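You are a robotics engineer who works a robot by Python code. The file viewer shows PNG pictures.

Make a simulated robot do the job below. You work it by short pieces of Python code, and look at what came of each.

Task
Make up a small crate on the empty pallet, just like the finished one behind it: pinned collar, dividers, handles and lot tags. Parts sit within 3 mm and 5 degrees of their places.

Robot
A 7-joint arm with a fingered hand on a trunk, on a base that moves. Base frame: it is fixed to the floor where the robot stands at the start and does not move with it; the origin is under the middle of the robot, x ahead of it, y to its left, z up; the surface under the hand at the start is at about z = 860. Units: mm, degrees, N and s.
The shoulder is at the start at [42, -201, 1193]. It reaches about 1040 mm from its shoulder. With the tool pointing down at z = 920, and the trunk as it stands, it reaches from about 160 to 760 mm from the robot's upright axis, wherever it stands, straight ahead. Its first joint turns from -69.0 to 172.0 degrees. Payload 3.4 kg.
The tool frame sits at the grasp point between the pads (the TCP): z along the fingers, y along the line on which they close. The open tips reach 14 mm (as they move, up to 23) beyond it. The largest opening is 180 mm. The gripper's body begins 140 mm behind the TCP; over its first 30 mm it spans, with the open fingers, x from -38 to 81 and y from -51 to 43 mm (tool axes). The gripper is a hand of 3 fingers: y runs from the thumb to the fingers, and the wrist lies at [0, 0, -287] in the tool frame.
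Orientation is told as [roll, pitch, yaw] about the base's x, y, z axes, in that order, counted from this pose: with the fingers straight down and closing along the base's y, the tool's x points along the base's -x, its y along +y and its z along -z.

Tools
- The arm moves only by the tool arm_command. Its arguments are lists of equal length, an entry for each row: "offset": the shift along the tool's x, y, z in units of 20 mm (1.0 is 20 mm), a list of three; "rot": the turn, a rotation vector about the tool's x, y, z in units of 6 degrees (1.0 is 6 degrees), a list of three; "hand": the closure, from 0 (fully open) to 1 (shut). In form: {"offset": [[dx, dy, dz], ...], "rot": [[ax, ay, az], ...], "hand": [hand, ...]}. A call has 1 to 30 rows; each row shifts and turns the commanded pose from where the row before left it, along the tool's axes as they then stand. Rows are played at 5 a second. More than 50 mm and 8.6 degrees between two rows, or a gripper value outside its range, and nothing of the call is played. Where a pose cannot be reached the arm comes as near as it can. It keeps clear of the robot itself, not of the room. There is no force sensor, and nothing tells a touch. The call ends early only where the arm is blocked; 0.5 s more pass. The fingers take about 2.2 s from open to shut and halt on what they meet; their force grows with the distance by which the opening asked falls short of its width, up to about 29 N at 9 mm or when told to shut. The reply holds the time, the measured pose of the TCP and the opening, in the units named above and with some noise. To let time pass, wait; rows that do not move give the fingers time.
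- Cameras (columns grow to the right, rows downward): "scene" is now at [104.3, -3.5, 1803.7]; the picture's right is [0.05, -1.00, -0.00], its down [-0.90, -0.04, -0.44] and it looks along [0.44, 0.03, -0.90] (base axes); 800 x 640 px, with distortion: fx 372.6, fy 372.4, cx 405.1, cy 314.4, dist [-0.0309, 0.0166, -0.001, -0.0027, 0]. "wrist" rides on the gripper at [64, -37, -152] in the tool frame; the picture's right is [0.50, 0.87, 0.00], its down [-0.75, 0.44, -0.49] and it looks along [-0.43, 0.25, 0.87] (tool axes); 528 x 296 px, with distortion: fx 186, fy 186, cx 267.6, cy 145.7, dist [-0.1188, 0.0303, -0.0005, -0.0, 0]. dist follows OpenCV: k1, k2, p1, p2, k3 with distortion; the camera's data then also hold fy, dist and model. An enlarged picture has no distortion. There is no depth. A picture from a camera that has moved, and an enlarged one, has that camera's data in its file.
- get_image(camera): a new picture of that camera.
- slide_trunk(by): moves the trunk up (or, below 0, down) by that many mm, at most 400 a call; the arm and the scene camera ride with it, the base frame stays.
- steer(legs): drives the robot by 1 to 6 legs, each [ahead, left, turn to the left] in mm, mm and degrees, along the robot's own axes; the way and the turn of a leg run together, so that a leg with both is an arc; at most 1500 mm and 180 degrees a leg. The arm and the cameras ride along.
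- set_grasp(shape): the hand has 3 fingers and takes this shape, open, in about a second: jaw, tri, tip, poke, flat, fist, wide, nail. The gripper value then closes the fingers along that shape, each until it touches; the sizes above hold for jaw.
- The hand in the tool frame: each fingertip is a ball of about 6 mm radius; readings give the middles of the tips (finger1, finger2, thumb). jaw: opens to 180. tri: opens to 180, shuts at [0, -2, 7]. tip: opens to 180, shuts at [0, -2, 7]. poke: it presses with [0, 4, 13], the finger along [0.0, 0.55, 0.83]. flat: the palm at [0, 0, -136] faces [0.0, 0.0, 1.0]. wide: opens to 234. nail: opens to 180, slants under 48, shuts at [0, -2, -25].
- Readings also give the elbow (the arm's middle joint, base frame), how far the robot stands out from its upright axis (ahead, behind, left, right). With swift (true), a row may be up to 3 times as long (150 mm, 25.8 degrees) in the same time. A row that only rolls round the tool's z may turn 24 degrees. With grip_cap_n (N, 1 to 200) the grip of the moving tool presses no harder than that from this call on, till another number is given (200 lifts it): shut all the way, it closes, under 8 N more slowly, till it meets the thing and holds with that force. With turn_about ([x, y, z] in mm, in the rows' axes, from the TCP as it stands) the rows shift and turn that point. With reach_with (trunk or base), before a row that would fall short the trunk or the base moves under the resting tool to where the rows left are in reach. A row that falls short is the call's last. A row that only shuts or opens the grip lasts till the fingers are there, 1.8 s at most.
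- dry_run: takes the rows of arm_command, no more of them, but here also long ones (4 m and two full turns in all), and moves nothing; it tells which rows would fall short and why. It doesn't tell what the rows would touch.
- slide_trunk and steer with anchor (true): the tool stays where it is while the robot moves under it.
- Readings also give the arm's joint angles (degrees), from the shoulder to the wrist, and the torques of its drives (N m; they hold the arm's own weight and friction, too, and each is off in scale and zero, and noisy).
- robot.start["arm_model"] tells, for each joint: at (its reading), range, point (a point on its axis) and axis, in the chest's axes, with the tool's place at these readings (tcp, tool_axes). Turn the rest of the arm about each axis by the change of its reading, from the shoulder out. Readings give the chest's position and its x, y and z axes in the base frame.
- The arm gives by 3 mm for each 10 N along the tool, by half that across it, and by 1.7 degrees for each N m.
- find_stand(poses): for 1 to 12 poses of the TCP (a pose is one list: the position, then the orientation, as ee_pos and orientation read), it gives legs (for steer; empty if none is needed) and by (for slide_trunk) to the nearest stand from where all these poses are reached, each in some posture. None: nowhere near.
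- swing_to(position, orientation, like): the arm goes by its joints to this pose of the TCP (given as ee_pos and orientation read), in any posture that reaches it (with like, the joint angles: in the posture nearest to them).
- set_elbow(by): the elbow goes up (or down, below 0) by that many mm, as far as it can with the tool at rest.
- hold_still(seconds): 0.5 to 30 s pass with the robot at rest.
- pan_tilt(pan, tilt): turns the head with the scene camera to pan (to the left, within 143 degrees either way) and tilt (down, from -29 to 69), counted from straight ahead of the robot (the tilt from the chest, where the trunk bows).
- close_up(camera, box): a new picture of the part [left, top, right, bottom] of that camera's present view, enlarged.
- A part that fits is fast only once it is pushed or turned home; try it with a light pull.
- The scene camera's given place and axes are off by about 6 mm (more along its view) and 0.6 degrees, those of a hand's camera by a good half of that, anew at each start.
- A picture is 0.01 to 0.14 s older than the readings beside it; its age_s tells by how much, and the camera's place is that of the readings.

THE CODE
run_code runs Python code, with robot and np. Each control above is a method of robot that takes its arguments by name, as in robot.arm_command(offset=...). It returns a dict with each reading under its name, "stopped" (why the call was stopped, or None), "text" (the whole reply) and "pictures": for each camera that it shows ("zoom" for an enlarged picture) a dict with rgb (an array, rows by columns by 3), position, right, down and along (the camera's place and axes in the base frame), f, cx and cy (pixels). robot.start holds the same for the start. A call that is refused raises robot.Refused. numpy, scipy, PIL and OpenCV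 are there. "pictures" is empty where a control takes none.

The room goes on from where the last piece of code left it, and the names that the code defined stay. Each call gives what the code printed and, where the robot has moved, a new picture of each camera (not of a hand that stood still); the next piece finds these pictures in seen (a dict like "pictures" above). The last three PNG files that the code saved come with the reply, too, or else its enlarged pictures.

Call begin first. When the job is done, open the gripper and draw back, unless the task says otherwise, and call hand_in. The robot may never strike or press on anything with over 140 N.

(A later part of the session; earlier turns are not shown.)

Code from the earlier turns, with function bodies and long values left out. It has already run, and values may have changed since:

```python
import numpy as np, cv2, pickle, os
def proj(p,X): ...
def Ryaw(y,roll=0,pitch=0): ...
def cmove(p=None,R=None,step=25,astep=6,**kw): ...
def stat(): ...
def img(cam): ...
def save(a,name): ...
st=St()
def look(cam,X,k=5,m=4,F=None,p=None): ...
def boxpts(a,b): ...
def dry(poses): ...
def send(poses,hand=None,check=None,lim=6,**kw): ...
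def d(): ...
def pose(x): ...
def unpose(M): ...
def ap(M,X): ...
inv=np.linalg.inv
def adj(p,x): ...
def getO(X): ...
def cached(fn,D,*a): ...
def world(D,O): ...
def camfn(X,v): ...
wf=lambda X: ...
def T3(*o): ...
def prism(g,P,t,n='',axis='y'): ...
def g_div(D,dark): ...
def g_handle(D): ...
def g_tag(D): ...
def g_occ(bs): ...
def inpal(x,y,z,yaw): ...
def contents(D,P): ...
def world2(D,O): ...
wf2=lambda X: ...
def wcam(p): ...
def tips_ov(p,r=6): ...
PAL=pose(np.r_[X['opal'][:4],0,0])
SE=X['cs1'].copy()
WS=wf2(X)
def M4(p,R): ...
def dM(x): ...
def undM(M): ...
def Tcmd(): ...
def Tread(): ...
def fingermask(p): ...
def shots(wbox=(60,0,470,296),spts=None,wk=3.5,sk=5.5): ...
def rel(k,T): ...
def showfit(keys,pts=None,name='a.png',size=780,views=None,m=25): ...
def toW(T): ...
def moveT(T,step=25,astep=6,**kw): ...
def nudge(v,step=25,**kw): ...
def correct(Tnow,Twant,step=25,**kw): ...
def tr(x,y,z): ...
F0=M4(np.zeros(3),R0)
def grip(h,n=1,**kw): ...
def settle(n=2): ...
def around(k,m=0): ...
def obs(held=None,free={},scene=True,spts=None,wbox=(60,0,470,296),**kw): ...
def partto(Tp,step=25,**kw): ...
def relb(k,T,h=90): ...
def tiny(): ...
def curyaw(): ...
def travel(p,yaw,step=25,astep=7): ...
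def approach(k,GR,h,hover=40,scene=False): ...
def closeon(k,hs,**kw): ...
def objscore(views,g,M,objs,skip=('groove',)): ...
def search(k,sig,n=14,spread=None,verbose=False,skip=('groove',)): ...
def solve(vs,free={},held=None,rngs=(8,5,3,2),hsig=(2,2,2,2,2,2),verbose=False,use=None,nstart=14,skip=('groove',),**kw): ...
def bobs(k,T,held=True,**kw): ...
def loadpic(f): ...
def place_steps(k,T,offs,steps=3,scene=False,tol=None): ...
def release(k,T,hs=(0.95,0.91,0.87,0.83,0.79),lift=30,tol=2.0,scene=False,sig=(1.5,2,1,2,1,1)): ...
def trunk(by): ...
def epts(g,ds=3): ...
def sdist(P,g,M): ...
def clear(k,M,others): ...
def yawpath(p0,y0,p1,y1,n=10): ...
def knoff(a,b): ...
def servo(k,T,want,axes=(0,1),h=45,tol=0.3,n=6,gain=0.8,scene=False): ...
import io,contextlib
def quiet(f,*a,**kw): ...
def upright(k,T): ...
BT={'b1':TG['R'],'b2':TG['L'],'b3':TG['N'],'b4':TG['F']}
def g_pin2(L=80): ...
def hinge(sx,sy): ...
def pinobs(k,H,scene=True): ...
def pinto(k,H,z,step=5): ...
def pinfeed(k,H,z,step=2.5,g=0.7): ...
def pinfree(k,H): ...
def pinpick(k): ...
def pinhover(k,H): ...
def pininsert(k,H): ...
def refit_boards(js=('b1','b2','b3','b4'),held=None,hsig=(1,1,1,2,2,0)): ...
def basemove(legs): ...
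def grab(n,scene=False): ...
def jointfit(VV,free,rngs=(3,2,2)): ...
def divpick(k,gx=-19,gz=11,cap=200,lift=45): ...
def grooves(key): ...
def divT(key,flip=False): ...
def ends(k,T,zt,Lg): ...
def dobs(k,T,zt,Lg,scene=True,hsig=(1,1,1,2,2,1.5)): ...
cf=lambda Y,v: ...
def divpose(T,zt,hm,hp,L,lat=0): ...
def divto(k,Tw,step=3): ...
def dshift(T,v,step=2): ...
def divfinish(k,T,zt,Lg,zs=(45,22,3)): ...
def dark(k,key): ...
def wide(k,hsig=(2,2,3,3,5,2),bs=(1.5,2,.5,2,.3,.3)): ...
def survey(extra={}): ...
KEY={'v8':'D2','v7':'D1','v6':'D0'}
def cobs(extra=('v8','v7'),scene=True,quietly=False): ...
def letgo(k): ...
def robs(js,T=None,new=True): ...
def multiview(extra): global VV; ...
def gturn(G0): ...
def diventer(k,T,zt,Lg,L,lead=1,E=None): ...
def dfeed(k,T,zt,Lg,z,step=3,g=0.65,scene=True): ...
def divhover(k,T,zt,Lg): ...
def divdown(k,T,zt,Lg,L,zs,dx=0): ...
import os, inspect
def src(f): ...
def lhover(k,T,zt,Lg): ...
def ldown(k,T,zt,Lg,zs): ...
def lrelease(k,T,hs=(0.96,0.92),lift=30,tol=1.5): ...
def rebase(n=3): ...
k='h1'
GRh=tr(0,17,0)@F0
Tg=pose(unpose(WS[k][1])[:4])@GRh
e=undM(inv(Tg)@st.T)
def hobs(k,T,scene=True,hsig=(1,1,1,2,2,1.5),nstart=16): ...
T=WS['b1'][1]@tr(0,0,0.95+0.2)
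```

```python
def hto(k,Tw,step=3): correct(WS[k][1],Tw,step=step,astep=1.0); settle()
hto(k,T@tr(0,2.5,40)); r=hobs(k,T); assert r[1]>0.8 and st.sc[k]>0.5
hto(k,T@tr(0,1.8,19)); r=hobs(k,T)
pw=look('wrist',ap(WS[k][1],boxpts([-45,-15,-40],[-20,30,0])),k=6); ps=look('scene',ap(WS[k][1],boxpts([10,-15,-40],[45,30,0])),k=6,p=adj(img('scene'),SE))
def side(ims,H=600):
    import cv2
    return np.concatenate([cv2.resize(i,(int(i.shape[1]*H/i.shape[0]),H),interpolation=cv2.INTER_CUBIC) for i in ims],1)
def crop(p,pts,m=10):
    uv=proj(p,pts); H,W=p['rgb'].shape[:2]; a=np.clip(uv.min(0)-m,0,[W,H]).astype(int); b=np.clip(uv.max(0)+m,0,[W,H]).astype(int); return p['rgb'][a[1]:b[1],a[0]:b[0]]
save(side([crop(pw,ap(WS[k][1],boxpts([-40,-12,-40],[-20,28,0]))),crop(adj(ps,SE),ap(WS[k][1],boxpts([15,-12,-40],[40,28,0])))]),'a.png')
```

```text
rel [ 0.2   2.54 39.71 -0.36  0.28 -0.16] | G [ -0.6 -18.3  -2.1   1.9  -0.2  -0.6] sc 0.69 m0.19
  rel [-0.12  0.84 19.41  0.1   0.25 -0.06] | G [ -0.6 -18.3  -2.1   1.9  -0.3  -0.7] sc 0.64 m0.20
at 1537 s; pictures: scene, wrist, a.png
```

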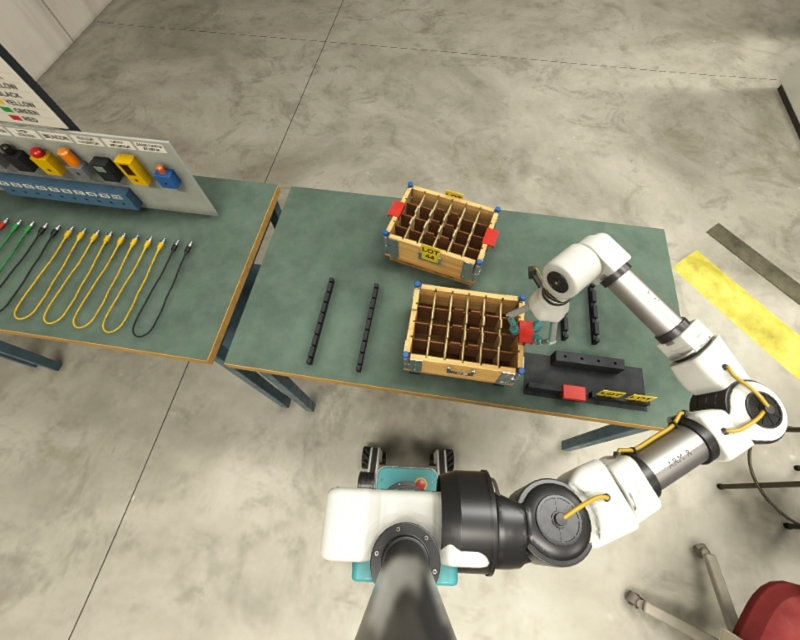

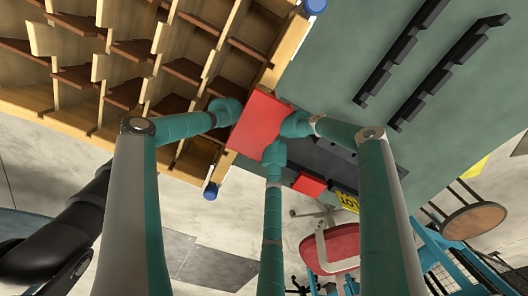

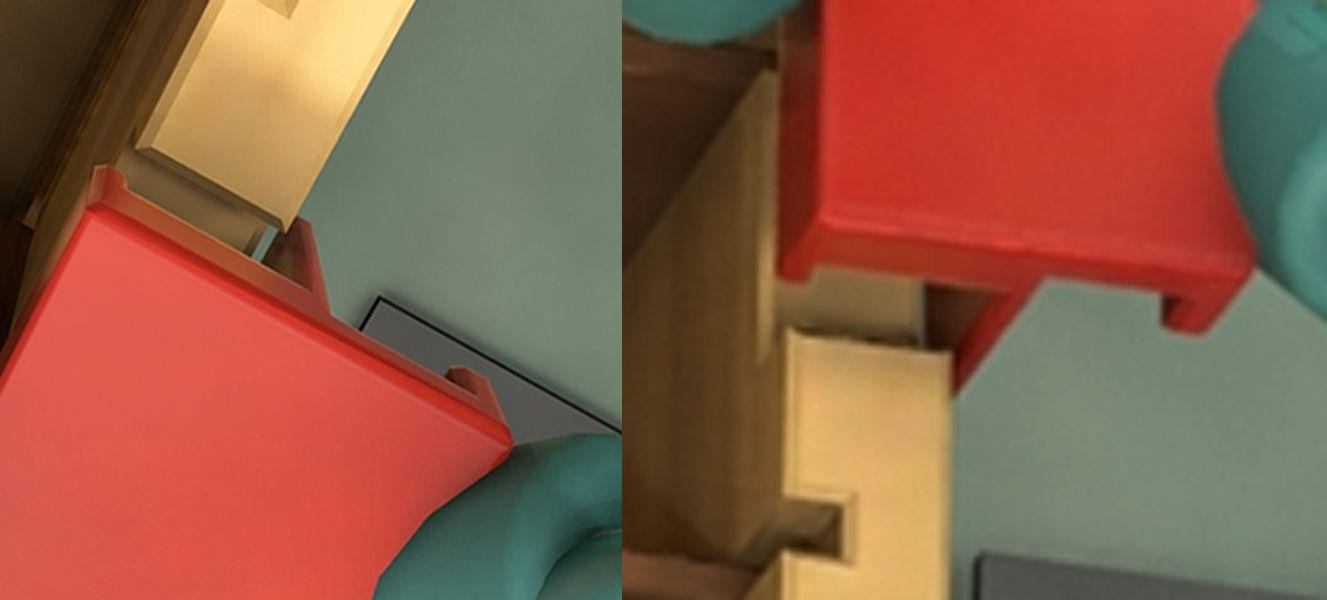

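```python
def hfeed(k,T,z,y=-0.1,g=0.7,step=2):
    r=rel(k,T); G0=st.G.copy(); Tw=T@dM(np.r_[r[0]*(1-g),y+(r[1]-y)*(1-g),z,r[3:]*(1-g)])
    hto(k,Tw,step=step); r=hobs(k,T); dg=undM(inv(G0)@st.G)
    assert st.sc[k]>0.45,'poor fit'
    assert r[2]<max(z,0)+1.5 and np.abs(dg[3:]).max()<1.5 and abs(dg[2])<1.0,'did not advance'
    return r
try:
    r=hfeed(k,T,12.5); assert abs(r[0])<1.0 and abs(r[1])<0.9
    r=hfeed(k,T,6.5); assert abs(r[1])<0.9
    r=hfeed(k,T,2.0)
    r=hfeed(k,T,-1.0,step=1)
finally: showfit([k,'b1'],size=700,pts=ap(T,boxpts([-50,-30,-40],[50,40,5])))
```

```text
rel [-0.18  0.57 12.1   0.36 -0.4   0.36] | G [ -0.6 -18.4  -2.    1.7  -0.4  -0.6] sc 0.66 m0.20
  rel [-0.35 -0.08  6.64  0.05  0.23 -0.05] | G [ -0.6 -18.3  -2.    1.9  -0.2  -0.7] sc 0.67 m0.20
  rel [ 0.11 -0.04  2.23  0.38  1.92 -0.06] | G [ -1.1 -18.4  -2.4   1.6   1.5  -0.7] sc 0.69 m0.20
Traceback (most recent call last):
  File "code139", line 12, in <module>
    finally: showfit([k,'b1'],size=700,pts=ap(T,boxpts([-50,-30,-40],[50,40,5])))
             ~~~~~~~^^^^^^^^^^^^^^^^^^^^^^^^^^^^^^^^^^^^^^^^^^^^^^^^^^^^^^^^^^^^^
  File "code138", line 9, in crop
    uv=proj(p,pts); H,W=p['rgb'].shape[:2]; a=np.clip(uv.min(0)-m,0,[W,H]).astype(int); b=np.clip(uv.max(0)+m,0,[W,H]).astype(int); return p['rgb'][a[1]:b[1],a[0]:b[0]]
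ValueError: cannot reshape array of size 4 into shape (3)
at 1543 s; pictures: scene, wrist, 6260_zoom.png, 6261_zoom.png, 6263_zoom.png
```

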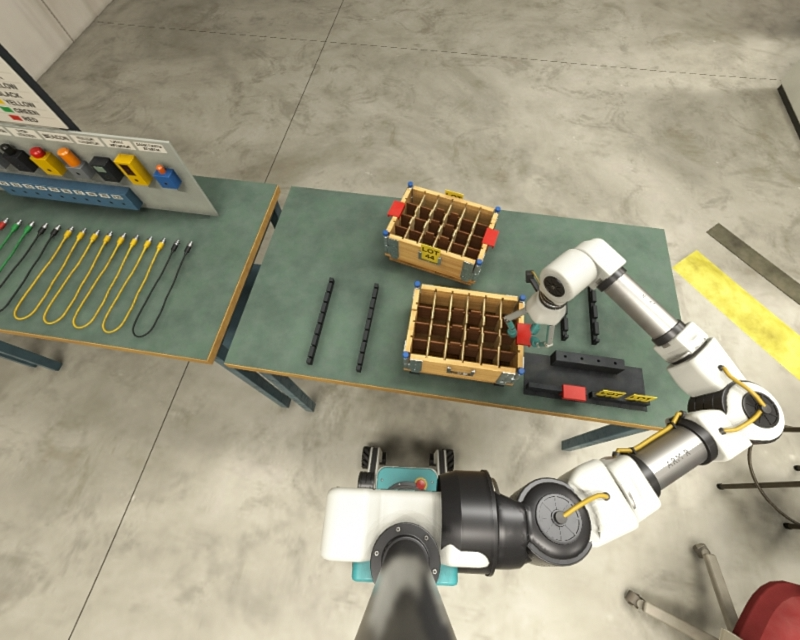

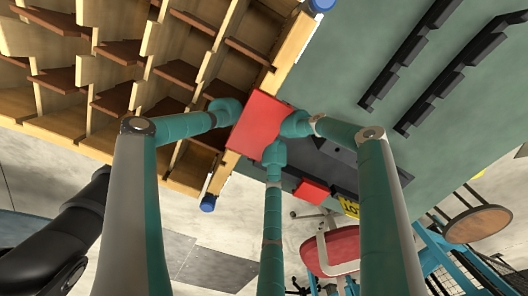

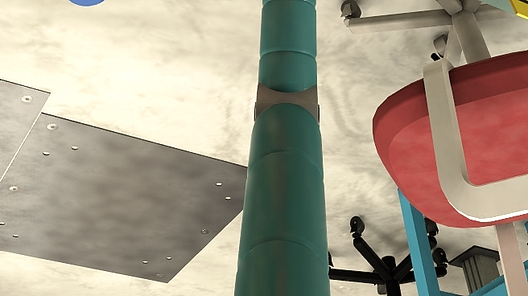

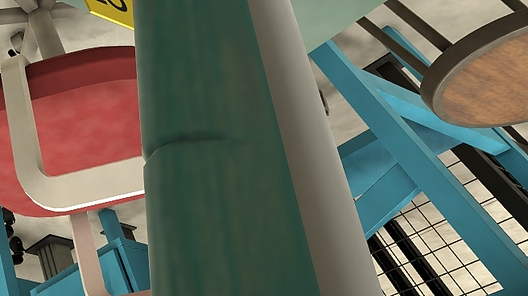

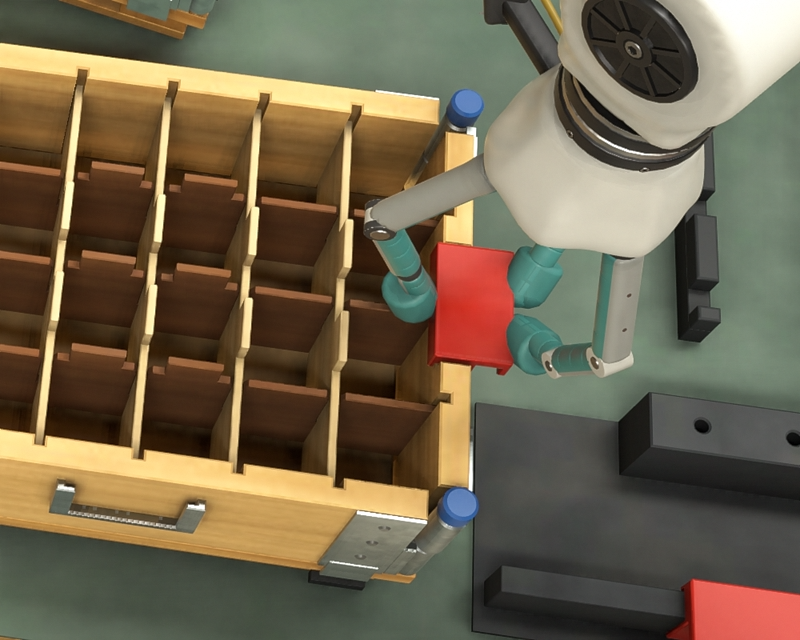

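```python
import re,ast
mycrop=crop; myside=side
for f in sorted(x for x in os.listdir('.') if x.startswith('lib')):
    s=open(f).read()
    for n in ast.parse(s).body:
        if isinstance(n,ast.FunctionDef) and n.name in('crop','side','hobs','hto','hfeed','rebase','ldown','lhover','lrelease'):
            print(f,ast.get_source_segment(s,n)); 
            if n.name in('crop','side'): exec(ast.get_source_segment(s,n),globals())
def endsview(T,name='a.png'):
    pw=look('wrist',ap(T,boxpts([-45,-15,-20],[-20,30,0])),k=6); ps=look('scene',ap(T,boxpts([-45,-15,-40],[45,30,0])),k=6,p=adj(img('scene'),SE))
    save(myside([mycrop(pw,ap(T,boxpts([-40,-12,-20],[-20,28,0]))),mycrop(adj(ps,SE),ap(T,boxpts([-40,-12,-40],[40,28,0])))],H=750),name)
endsview(T); showfit([k,'b1'],size=700,pts=ap(T,boxpts([-50,-30,-40],[50,40,5])),name='b.png'); stat()
```

```text
lib2.py def crop(p,box,s=1):
    x0,y0,x1,y1=box
    M=np.array([[s,0,-s*x0],[0,s,-s*y0]],float)
    q=dict(p); q['rgb']=cv2.warpAffine(p['rgb'],M,(int((x1-x0)*s),int((y1-y0)*s)),flags=cv2.INTER_CUBIC); q.pop('valid',None)
    q['f']=p['f']*s; q['cx']=(p['cx']-x0)*s; q['cy']=(p['cy']-y0)*s
    return q
pos [ 476.7 -157.3  996.1] ori [2.0, 0.4, 173.1] meas-cmd [ 1.36 -0.56 -0.42] w 42.2 J [82.6, 68.0, -78.1, 109.4, -93.6, 96.1, -42.3] T [20.46, 2.33, 13.85, -0.46, 0.86, -0.1, -0.05]
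at 1543 s; pictures: a.png, b.png
```

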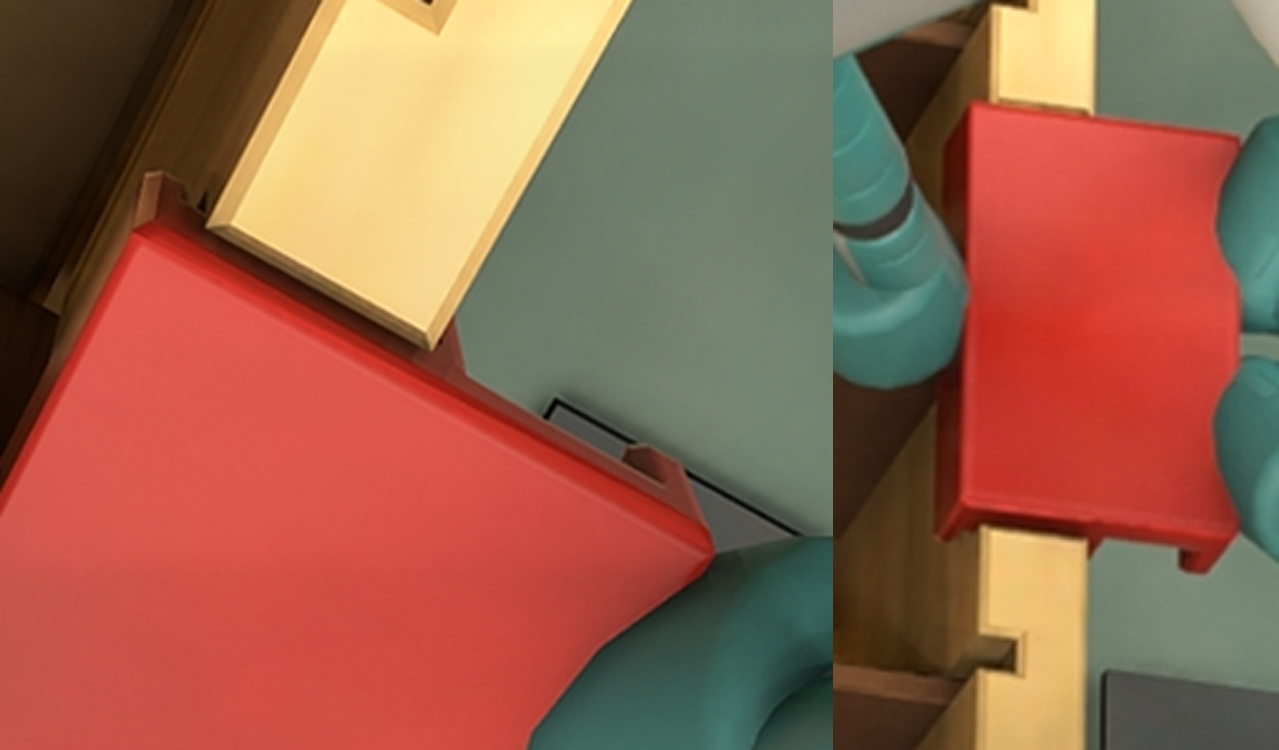

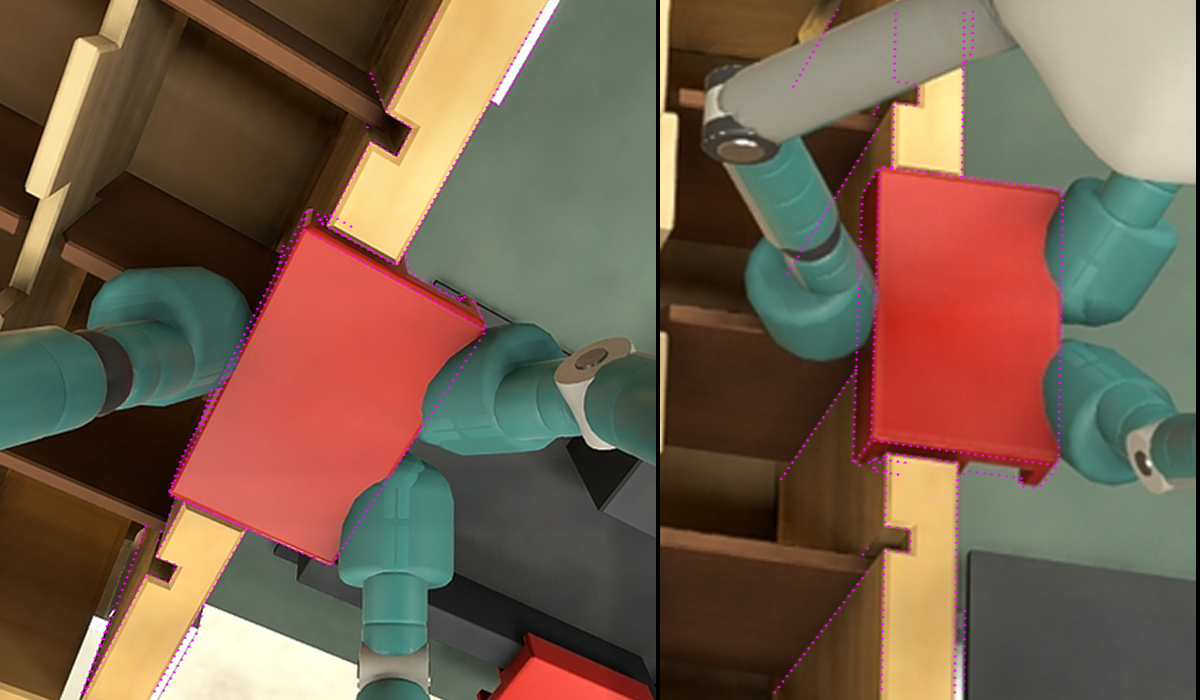

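```python
for i in range(2):
    dshift(T,[0,0,-1.5],step=0.75); r=hobs(k,T); print(st.r['fingertips'],st.r['joint torques'],d()[:3],'tool z',(inv(T)@st.T)[2,3])
endsview(T)
```

```text
rel [ 0.03  0.28  0.76  0.48  1.92 -0.09] | G [ -1.  -18.4  -2.4   1.5   1.5  -0.6] sc 0.68 m0.20
[[9.0, 10.2, 4.1], [-8.1, 10.1, 4.7], [0.4, -31.9, 7.1]] [20.52, 2.04, 13.68, -0.17, 0.85, -0.09, -0.04] [ 1.76 -0.16  0.08] tool z -0.9816476874015052
  rel [-0.14  0.46  0.38  0.05  2.05 -0.05] | G [ -0.9 -18.3  -2.7   1.8   1.6  -0.7] sc 0.69 m0.20
[[9.0, 10.2, 4.1], [-7.1, 10.9, 4.5], [0.4, -31.9, 7.1]] [19.61, 2.59, 12.92, -0.44, 0.81, -0.03, -0.06] [ 1.46 -1.26  0.68] tool z -1.7579419949170187
at 1546 s; pictures: scene, wrist, a.png
```

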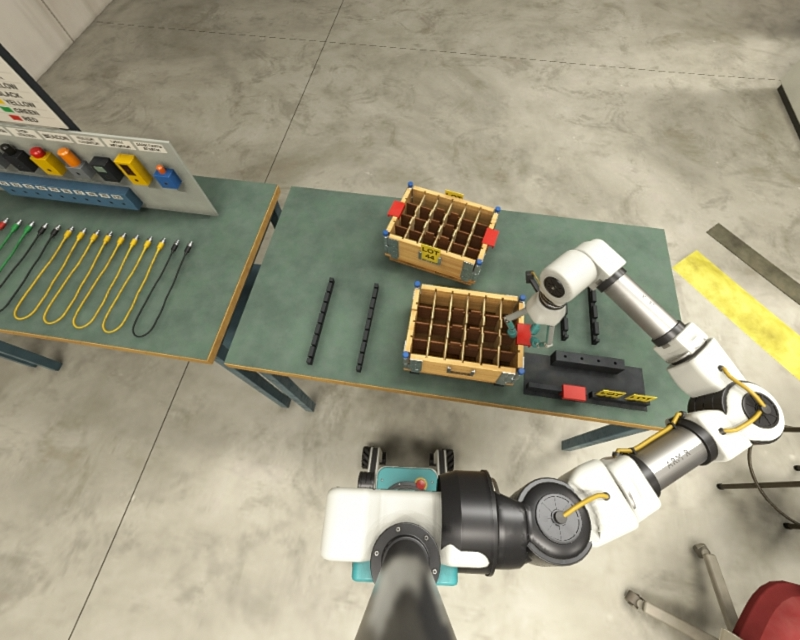

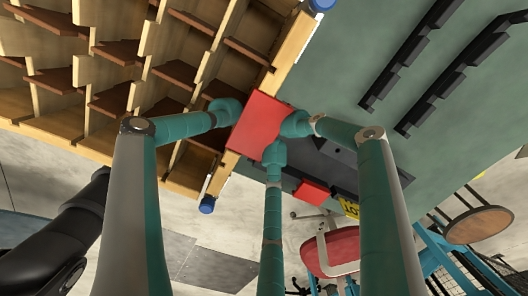

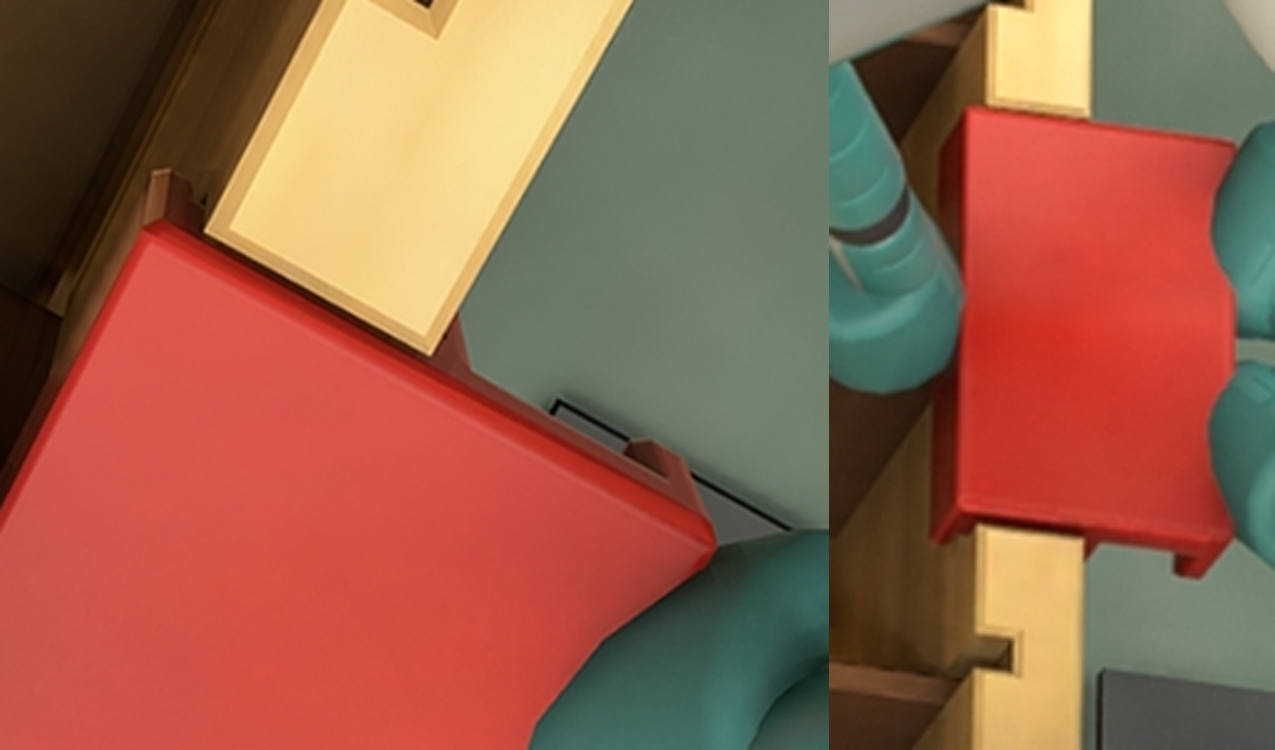

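```python
def tq(): return np.array(st.r['joint torques'][:4])
r=rel(k,T); hto(k,T@dM(np.r_[r[0]*.5,r[1]*.5,-0.8,0,0,0]),step=0.7); r=hobs(k,T); print(tq(),d()[:3],'tool z',(inv(T)@st.T)[2,3])
for i in range(2):
    dshift(T,[0,0,-1.5],step=0.75); r=hobs(k,T); print(st.r['fingertips'],tq(),d()[:3],'tool z',(inv(T)@st.T)[2,3])
endsview(T)
```

```text
rel [ 0.78 -0.07  0.31 -0.42  0.58 -0.46] | G [ -1.5 -18.2  -2.7   2.1   2.1  -0.4] sc 0.69 m0.26
[18.82  1.37 11.85  0.07] [ 1.7  -0.01  1.94] tool z -1.8559365225574993
  rel [ 0.71 -0.    0.31 -0.67  0.63 -0.42] | G [ -1.5 -18.1  -2.9   2.4   2.2  -0.4] sc 0.67 m0.21
[[9.0, 10.2, 4.1], [-7.1, 10.9, 4.5], [0.2, -32.2, 4.9]] [17.91  1.12 11.04 -0.09] [ 1.8  -0.1   3.24] tool z -2.07175461694726
  rel [ 0.61  0.04  0.31 -0.98  0.45 -0.35] | G [ -1.6 -18.   -3.2   2.6   2.1  -0.4] sc 0.65 m0.21
[[8.5, 9.8, 3.9], [-7.1, 10.9, 4.5], [0.2, -32.2, 4.9]] [16.37  0.94  9.28 -0.53] [ 2.   -0.    4.44] tool z -2.393186480606232
at 1550 s; pictures: scene, wrist, a.png
```

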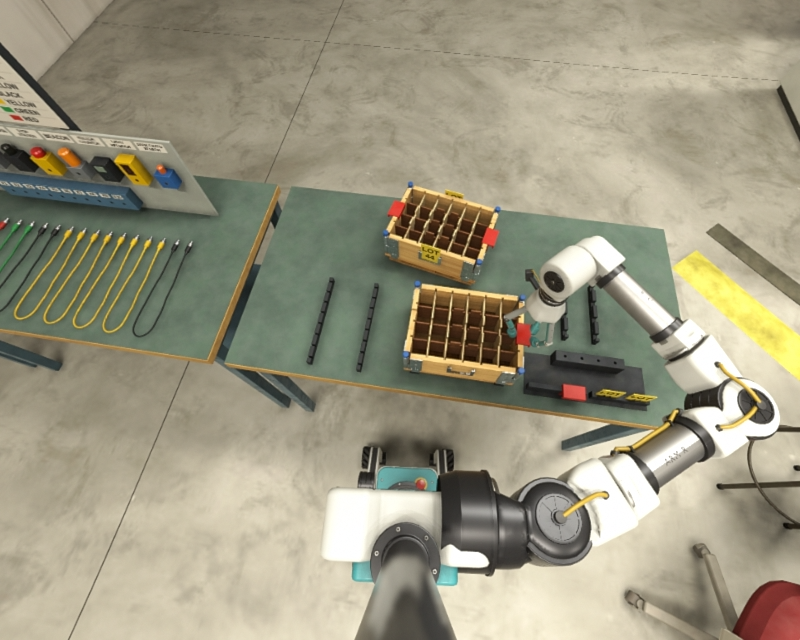

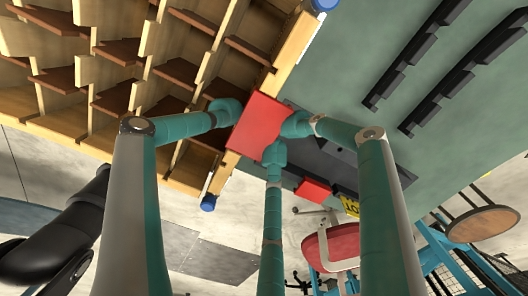

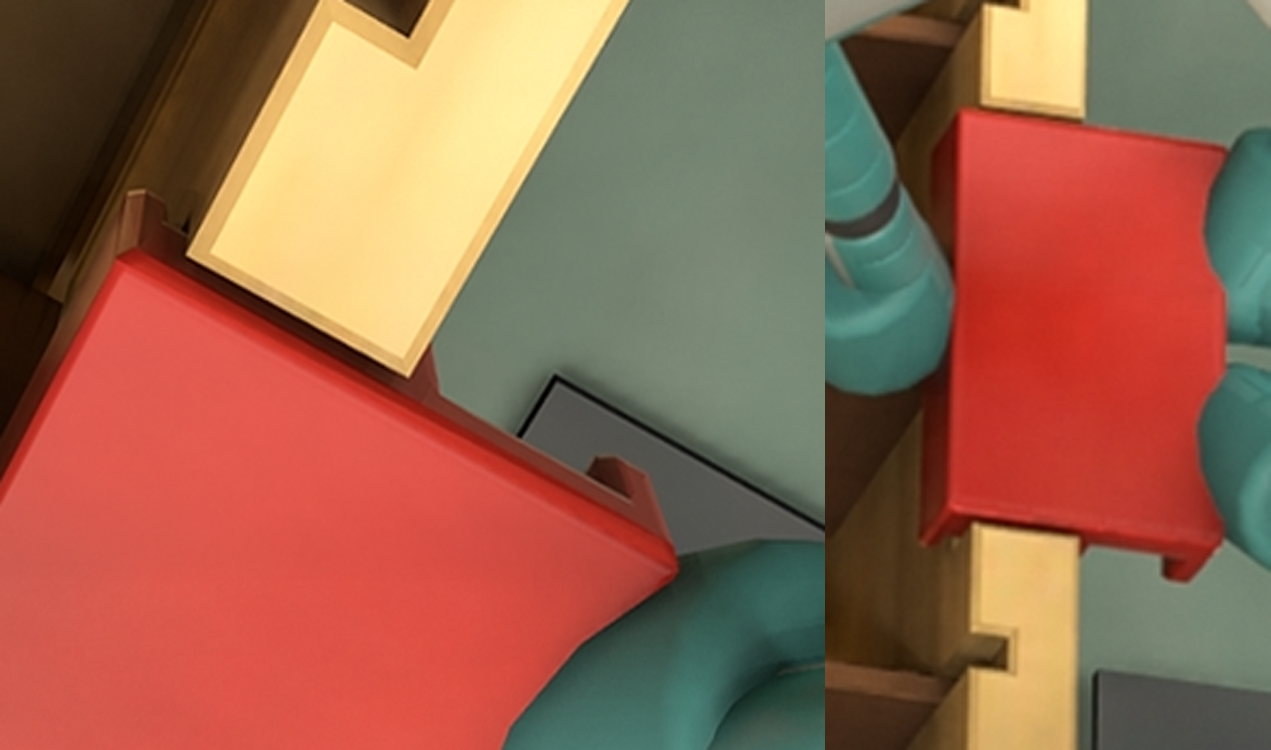

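```python
for dz in (4.0,1.5,1.5):
    dshift(T,[0,0,dz],step=1); r=hobs(k,T); print(tq(),d()[:3],'tool z',(inv(T)@st.T)[2,3])
tiny()
```

```text
rel [ 0.59  0.03  0.35 -0.42  0.47 -0.22] | G [ -1.5 -18.2  -2.8   2.2   2.1  -0.5] sc 0.64 m0.21
[20.08  2.05 13.1  -0.28] [ 1.9  -0.31  0.94] tool z -1.9582492694618168
  rel [-0.45 -0.63  0.59  0.04  0.64 -0.02] | G [ -1.2 -18.2  -2.5   1.8   2.3  -0.7] sc 0.7 m0.22
[21.56  1.39 14.17 -0.1 ] [ 2.8   0.59 -0.16] tool z -1.3097486981463362
  rel [-0.53 -0.35  1.99 -0.03  0.74 -0.01] | G [ -1.2 -18.3  -2.6   1.9   2.5  -0.7] sc 0.67 m0.20
[21.08  1.85 14.1  -0.39] [ 2.2   0.09 -0.76] tool z -0.033763600166366814
at 1554 s; pictures: scene, wrist, a.png
```

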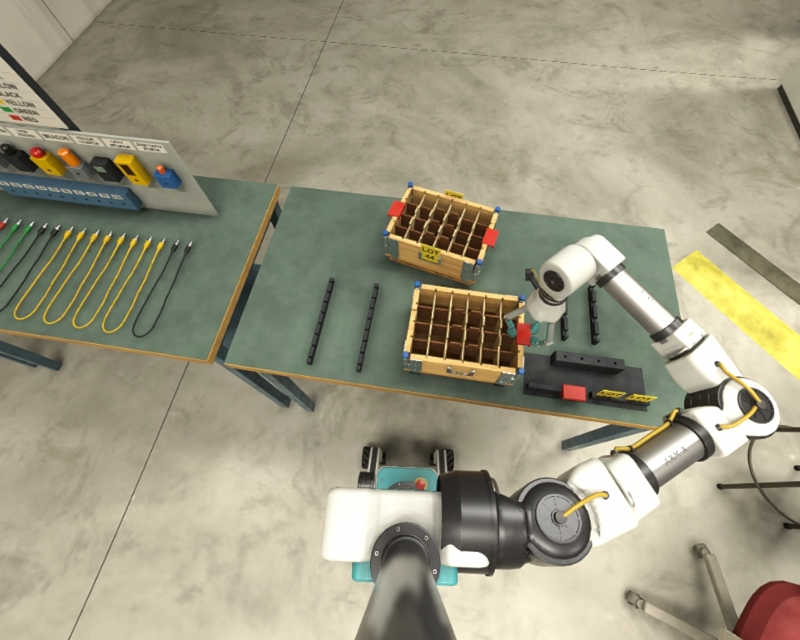

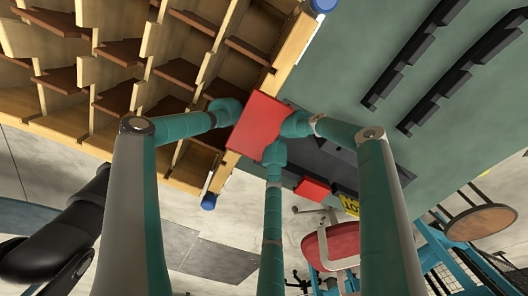

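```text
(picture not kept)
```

```python
r=rel(k,T); hto(k,T@dM(np.r_[0,0,-0.5,0,0,0]),step=0.8); r=hobs(k,T); print(tq(),d()[:3])
z0=st.cp[2]
for dz in (-3.5,-2.5,-2.0):
    cmove(st.cp+[0,0,dz],None,1.0,lim=14); send([(st.cp,st.cR)]*2,lim=14); r=hobs(k,T); print(st.r['fingertips'],tq(),d()[:3],'tool z',(inv(T)@st.T)[2,3])
    if undM(st.G@F0)[2]<-4.5: break
cmove([st.cp[0],st.cp[1],z0],None,1.5,lim=14); settle(); r=hobs(k,T); print(tq(),d()[:3])
tiny()
```

```text
rel [ 0.98  0.03  0.66 -0.04  0.26 -0.35] | G [ -1.3 -18.2  -2.5   1.9   3.   -0.4] sc 0.68 m0.22
[20.18  1.45 12.93  0.01] [1.58 1.08 1.3 ]
  rel [ 1.19  0.02  0.03 -0.73  1.2  -0.34] | G [ -1.6 -18.1  -2.8   2.4   3.7  -0.4] sc 0.67 m0.21
[[9.5, 10.7, 3.9], [-7.1, 10.9, 4.5], [0.2, -32.2, 4.9]] [17.2   2.05  9.87 -0.43] [ 1.28 -0.12  3.6 ] tool z -2.3285542315093153
  rel [ 1.16  0.06  0.07 -1.    1.21 -0.28] | G [ -1.6 -18.   -3.1   2.6   3.7  -0.5] sc 0.7 m0.21
[[9.5, 10.7, 3.9], [-7.1, 10.9, 4.5], [0.2, -32.2, 4.9]] [15.46  1.42  7.6  -0.28] [ 1.28 -0.02  5.9 ] tool z -2.5646280428728687
  rel [ 1.13  0.17  0.08 -1.25  1.27 -0.22] | G [ -1.6 -18.1  -3.4   2.8   3.8  -0.5] sc 0.71 m0.21
[[9.5, 10.7, 3.9], [-7.1, 10.9, 4.5], [0.2, -32.2, 4.9]] [13.31  1.99  6.4  -0.4 ] [2.88 0.08 7.5 ] tool z -2.946324788841821
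  rel [ 1.58  0.66  0.4   0.16  0.56 -0.02] | G [ -1.3 -18.4  -2.7   1.8   3.4  -0.6] sc 0.64 m0.36
[20.07  1.82 13.19 -0.47] [ 0.78 -1.52  0.5 ]
at 1564 s; pictures: scene, wrist, a.png
```

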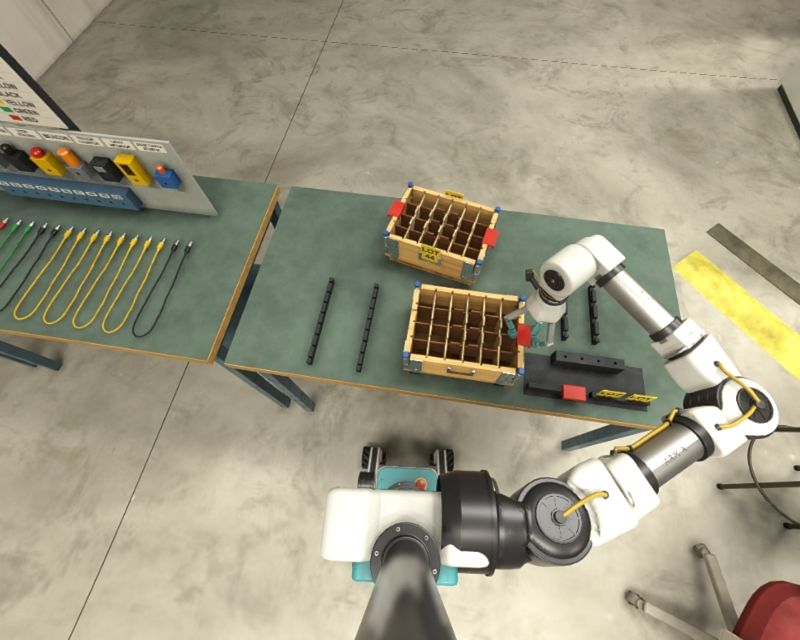

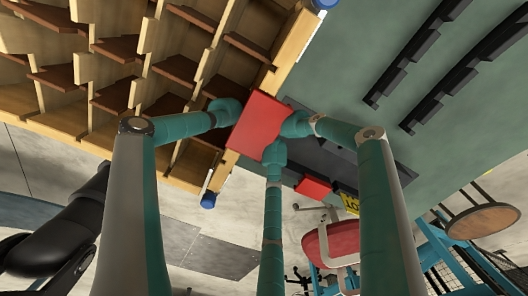

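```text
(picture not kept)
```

```python
dshift(T,[-1.2,-0.4,0],step=1); r=hobs(k,T)
print(grip(0.76,2)); print(grip(0.70,2)); print(grip(0.62,3)); settle()
quiet(obs,None,{k:[1,1,1,2,2,1]},scene=True,spts=ap(T,boxpts([-115,-90,-70],[115,45,20]))); print(rel(k,T),st.sc,st.info['med'])
assert np.abs(rel(k,T)[:3]).max()<2
nudge([0,0,35],step=5); settle()
quiet(obs,None,{k:[1,1,1,2,2,1],'b1':[.6,.6,.2,.3,.05,.3]},scene=True,spts=ap(T,boxpts([-115,-90,-70],[115,45,20]))); print(rel(k,T),rel(k,WS['b1'][1]),rel('b1',BT['b1']),st.sc,st.info['med'])
endsview(T)
```

```text
rel [ 1.04  0.04  0.22 -0.06  0.51  0.07] | G [ -1.5 -18.3  -2.5   2.    3.3  -0.7] sc 0.69 m0.33
(44.9, array([[  8.6,  12.2,   3.5],
       [ -8.3,  12.8,   4. ],
       [ -0.5, -33.7,   6. ]]))
(49.2, array([[ 14. ,  12.9,   3.6],
       [-12.6,  14.5,   4. ],
       [ -0.5, -33.7,   6. ]]))
(69.5, array([[ 34.4,  19.6,   6.8],
       [-35.2,  20.9,   7.3],
       [  0. , -42.1,   7.6]]))

[ 0.97  1.27  0.3  -3.07  0.68  0.1 ] {'h1': np.float64(0.73)} 0.33434727080828014

[ 1.12  1.33  0.47 -3.48  0.91 -0.  ] [ 0.61  1.28  1.57 -3.36  0.91  0.13] [ 0.49  1.06 -0.36 -0.06 -0.01 -0.03] {'h1': np.float64(0.74), 'b1': np.float64(0.72)} 0.2231832758388217
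at 1572 s; pictures: scene, wrist, a.png
```

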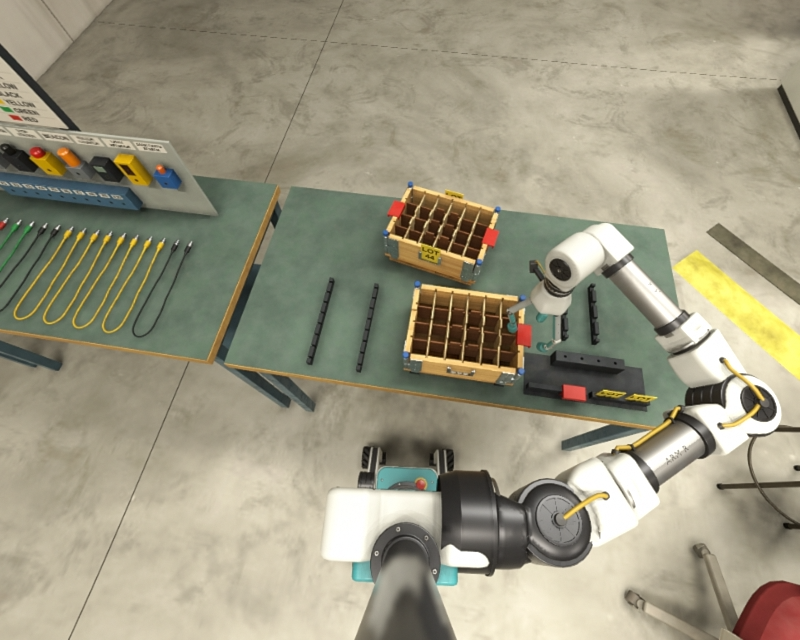

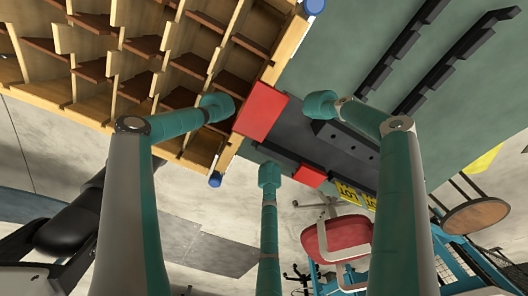

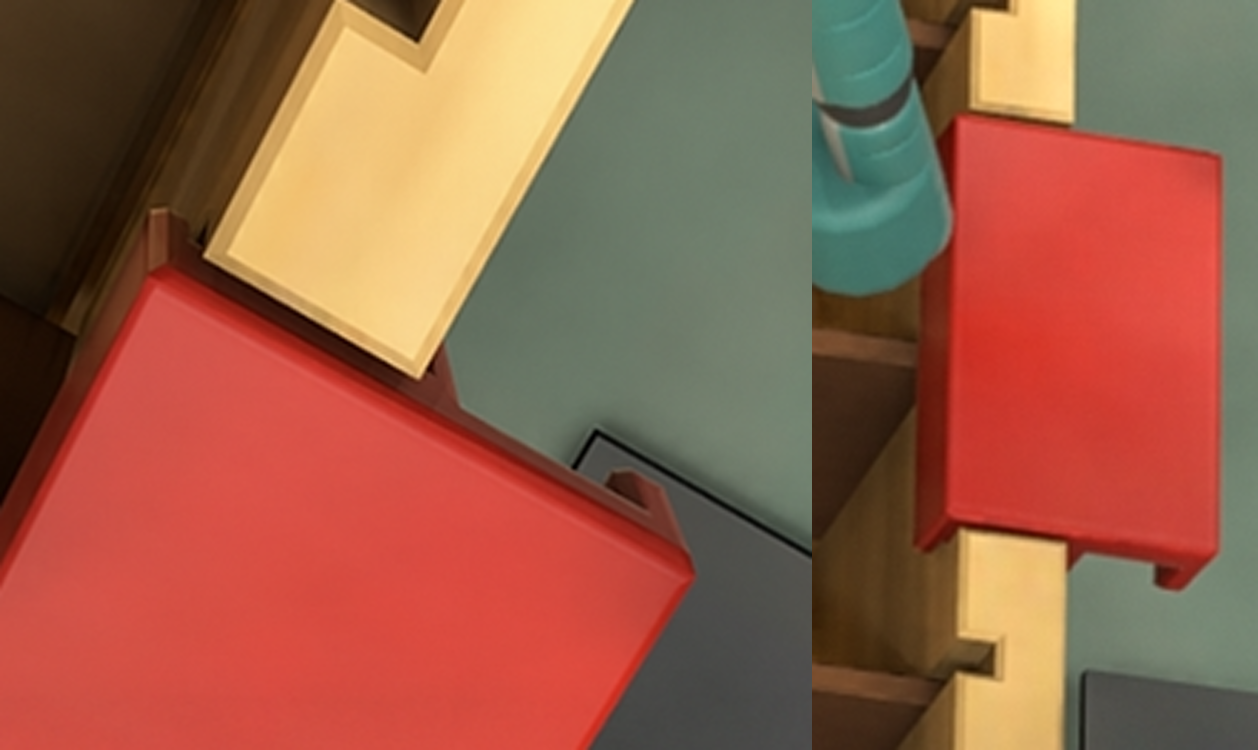

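```python
nudge([0,0,1075-st.cp[2]]); rebase()
Tm=WS['mHR'][1]; P=ap(Tm,[15,17,45]); print(P)
print(dry([(P,Ryaw(161.3))]))
```

```text
rebased [ 0.08 -0.55 -0.5 ]
[ 772.48  -80.44 1041.35]
None
at 1574 s; pictures: scene, wrist
```

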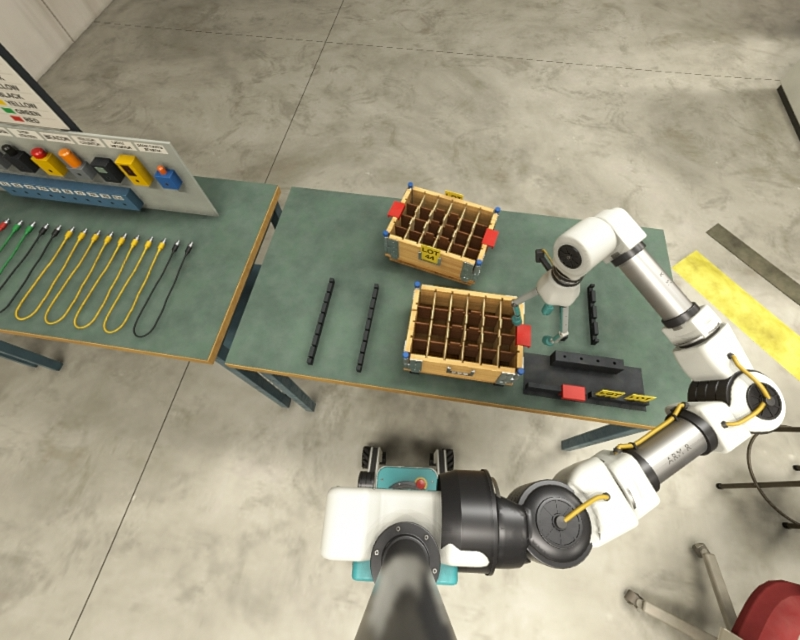

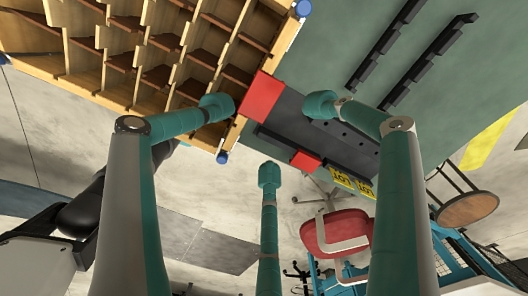

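```python
tiny()
travel([P[0],P[1],1070],161.3,step=20); nudge([0,0,1045-st.cp[2]],step=10); settle(4); stat()
Wm=WS['mHR'][1].copy()
quiet(obs,None,{'mHR':[1,1,1,2,2,1]},scene=True,spts=ap(Tm,boxpts([-115,-90,-70],[115,45,20]))); print(rel('mHR',WS['mR'][1]),st.sc,st.info['med'],st.Y['cw'],st.Y['cs'])
endsview(Tm); showfit(['mHR','mR'],size=700,pts=ap(Tm,boxpts([-50,-30,-40],[50,40,5])),name='b.png')
```

```text
pos [ 773.5  -79.2 1045.7] ori [-0.1, -0.1, 161.3] meas-cmd [1.02 1.24 0.7 ] w 68.1 J [93.5, 21.8, -80.1, 31.4, -98.2, 97.2, -62.1] T [35.59, -0.21, 8.06, 0.2, 0.91, -0.09, 0.01]

[ 0.35 -0.02  1.04  0.66  1.3   0.14] {'mHR': np.float64(0.76)} 0.20376195471330283 [-0.42  0.32 -0.12  0.02  0.03 -0.09] [-0.44 -0.43  0.29 -0.02  0.03 -0.01]
at 1582 s; pictures: scene, wrist, a.png, b.png
```

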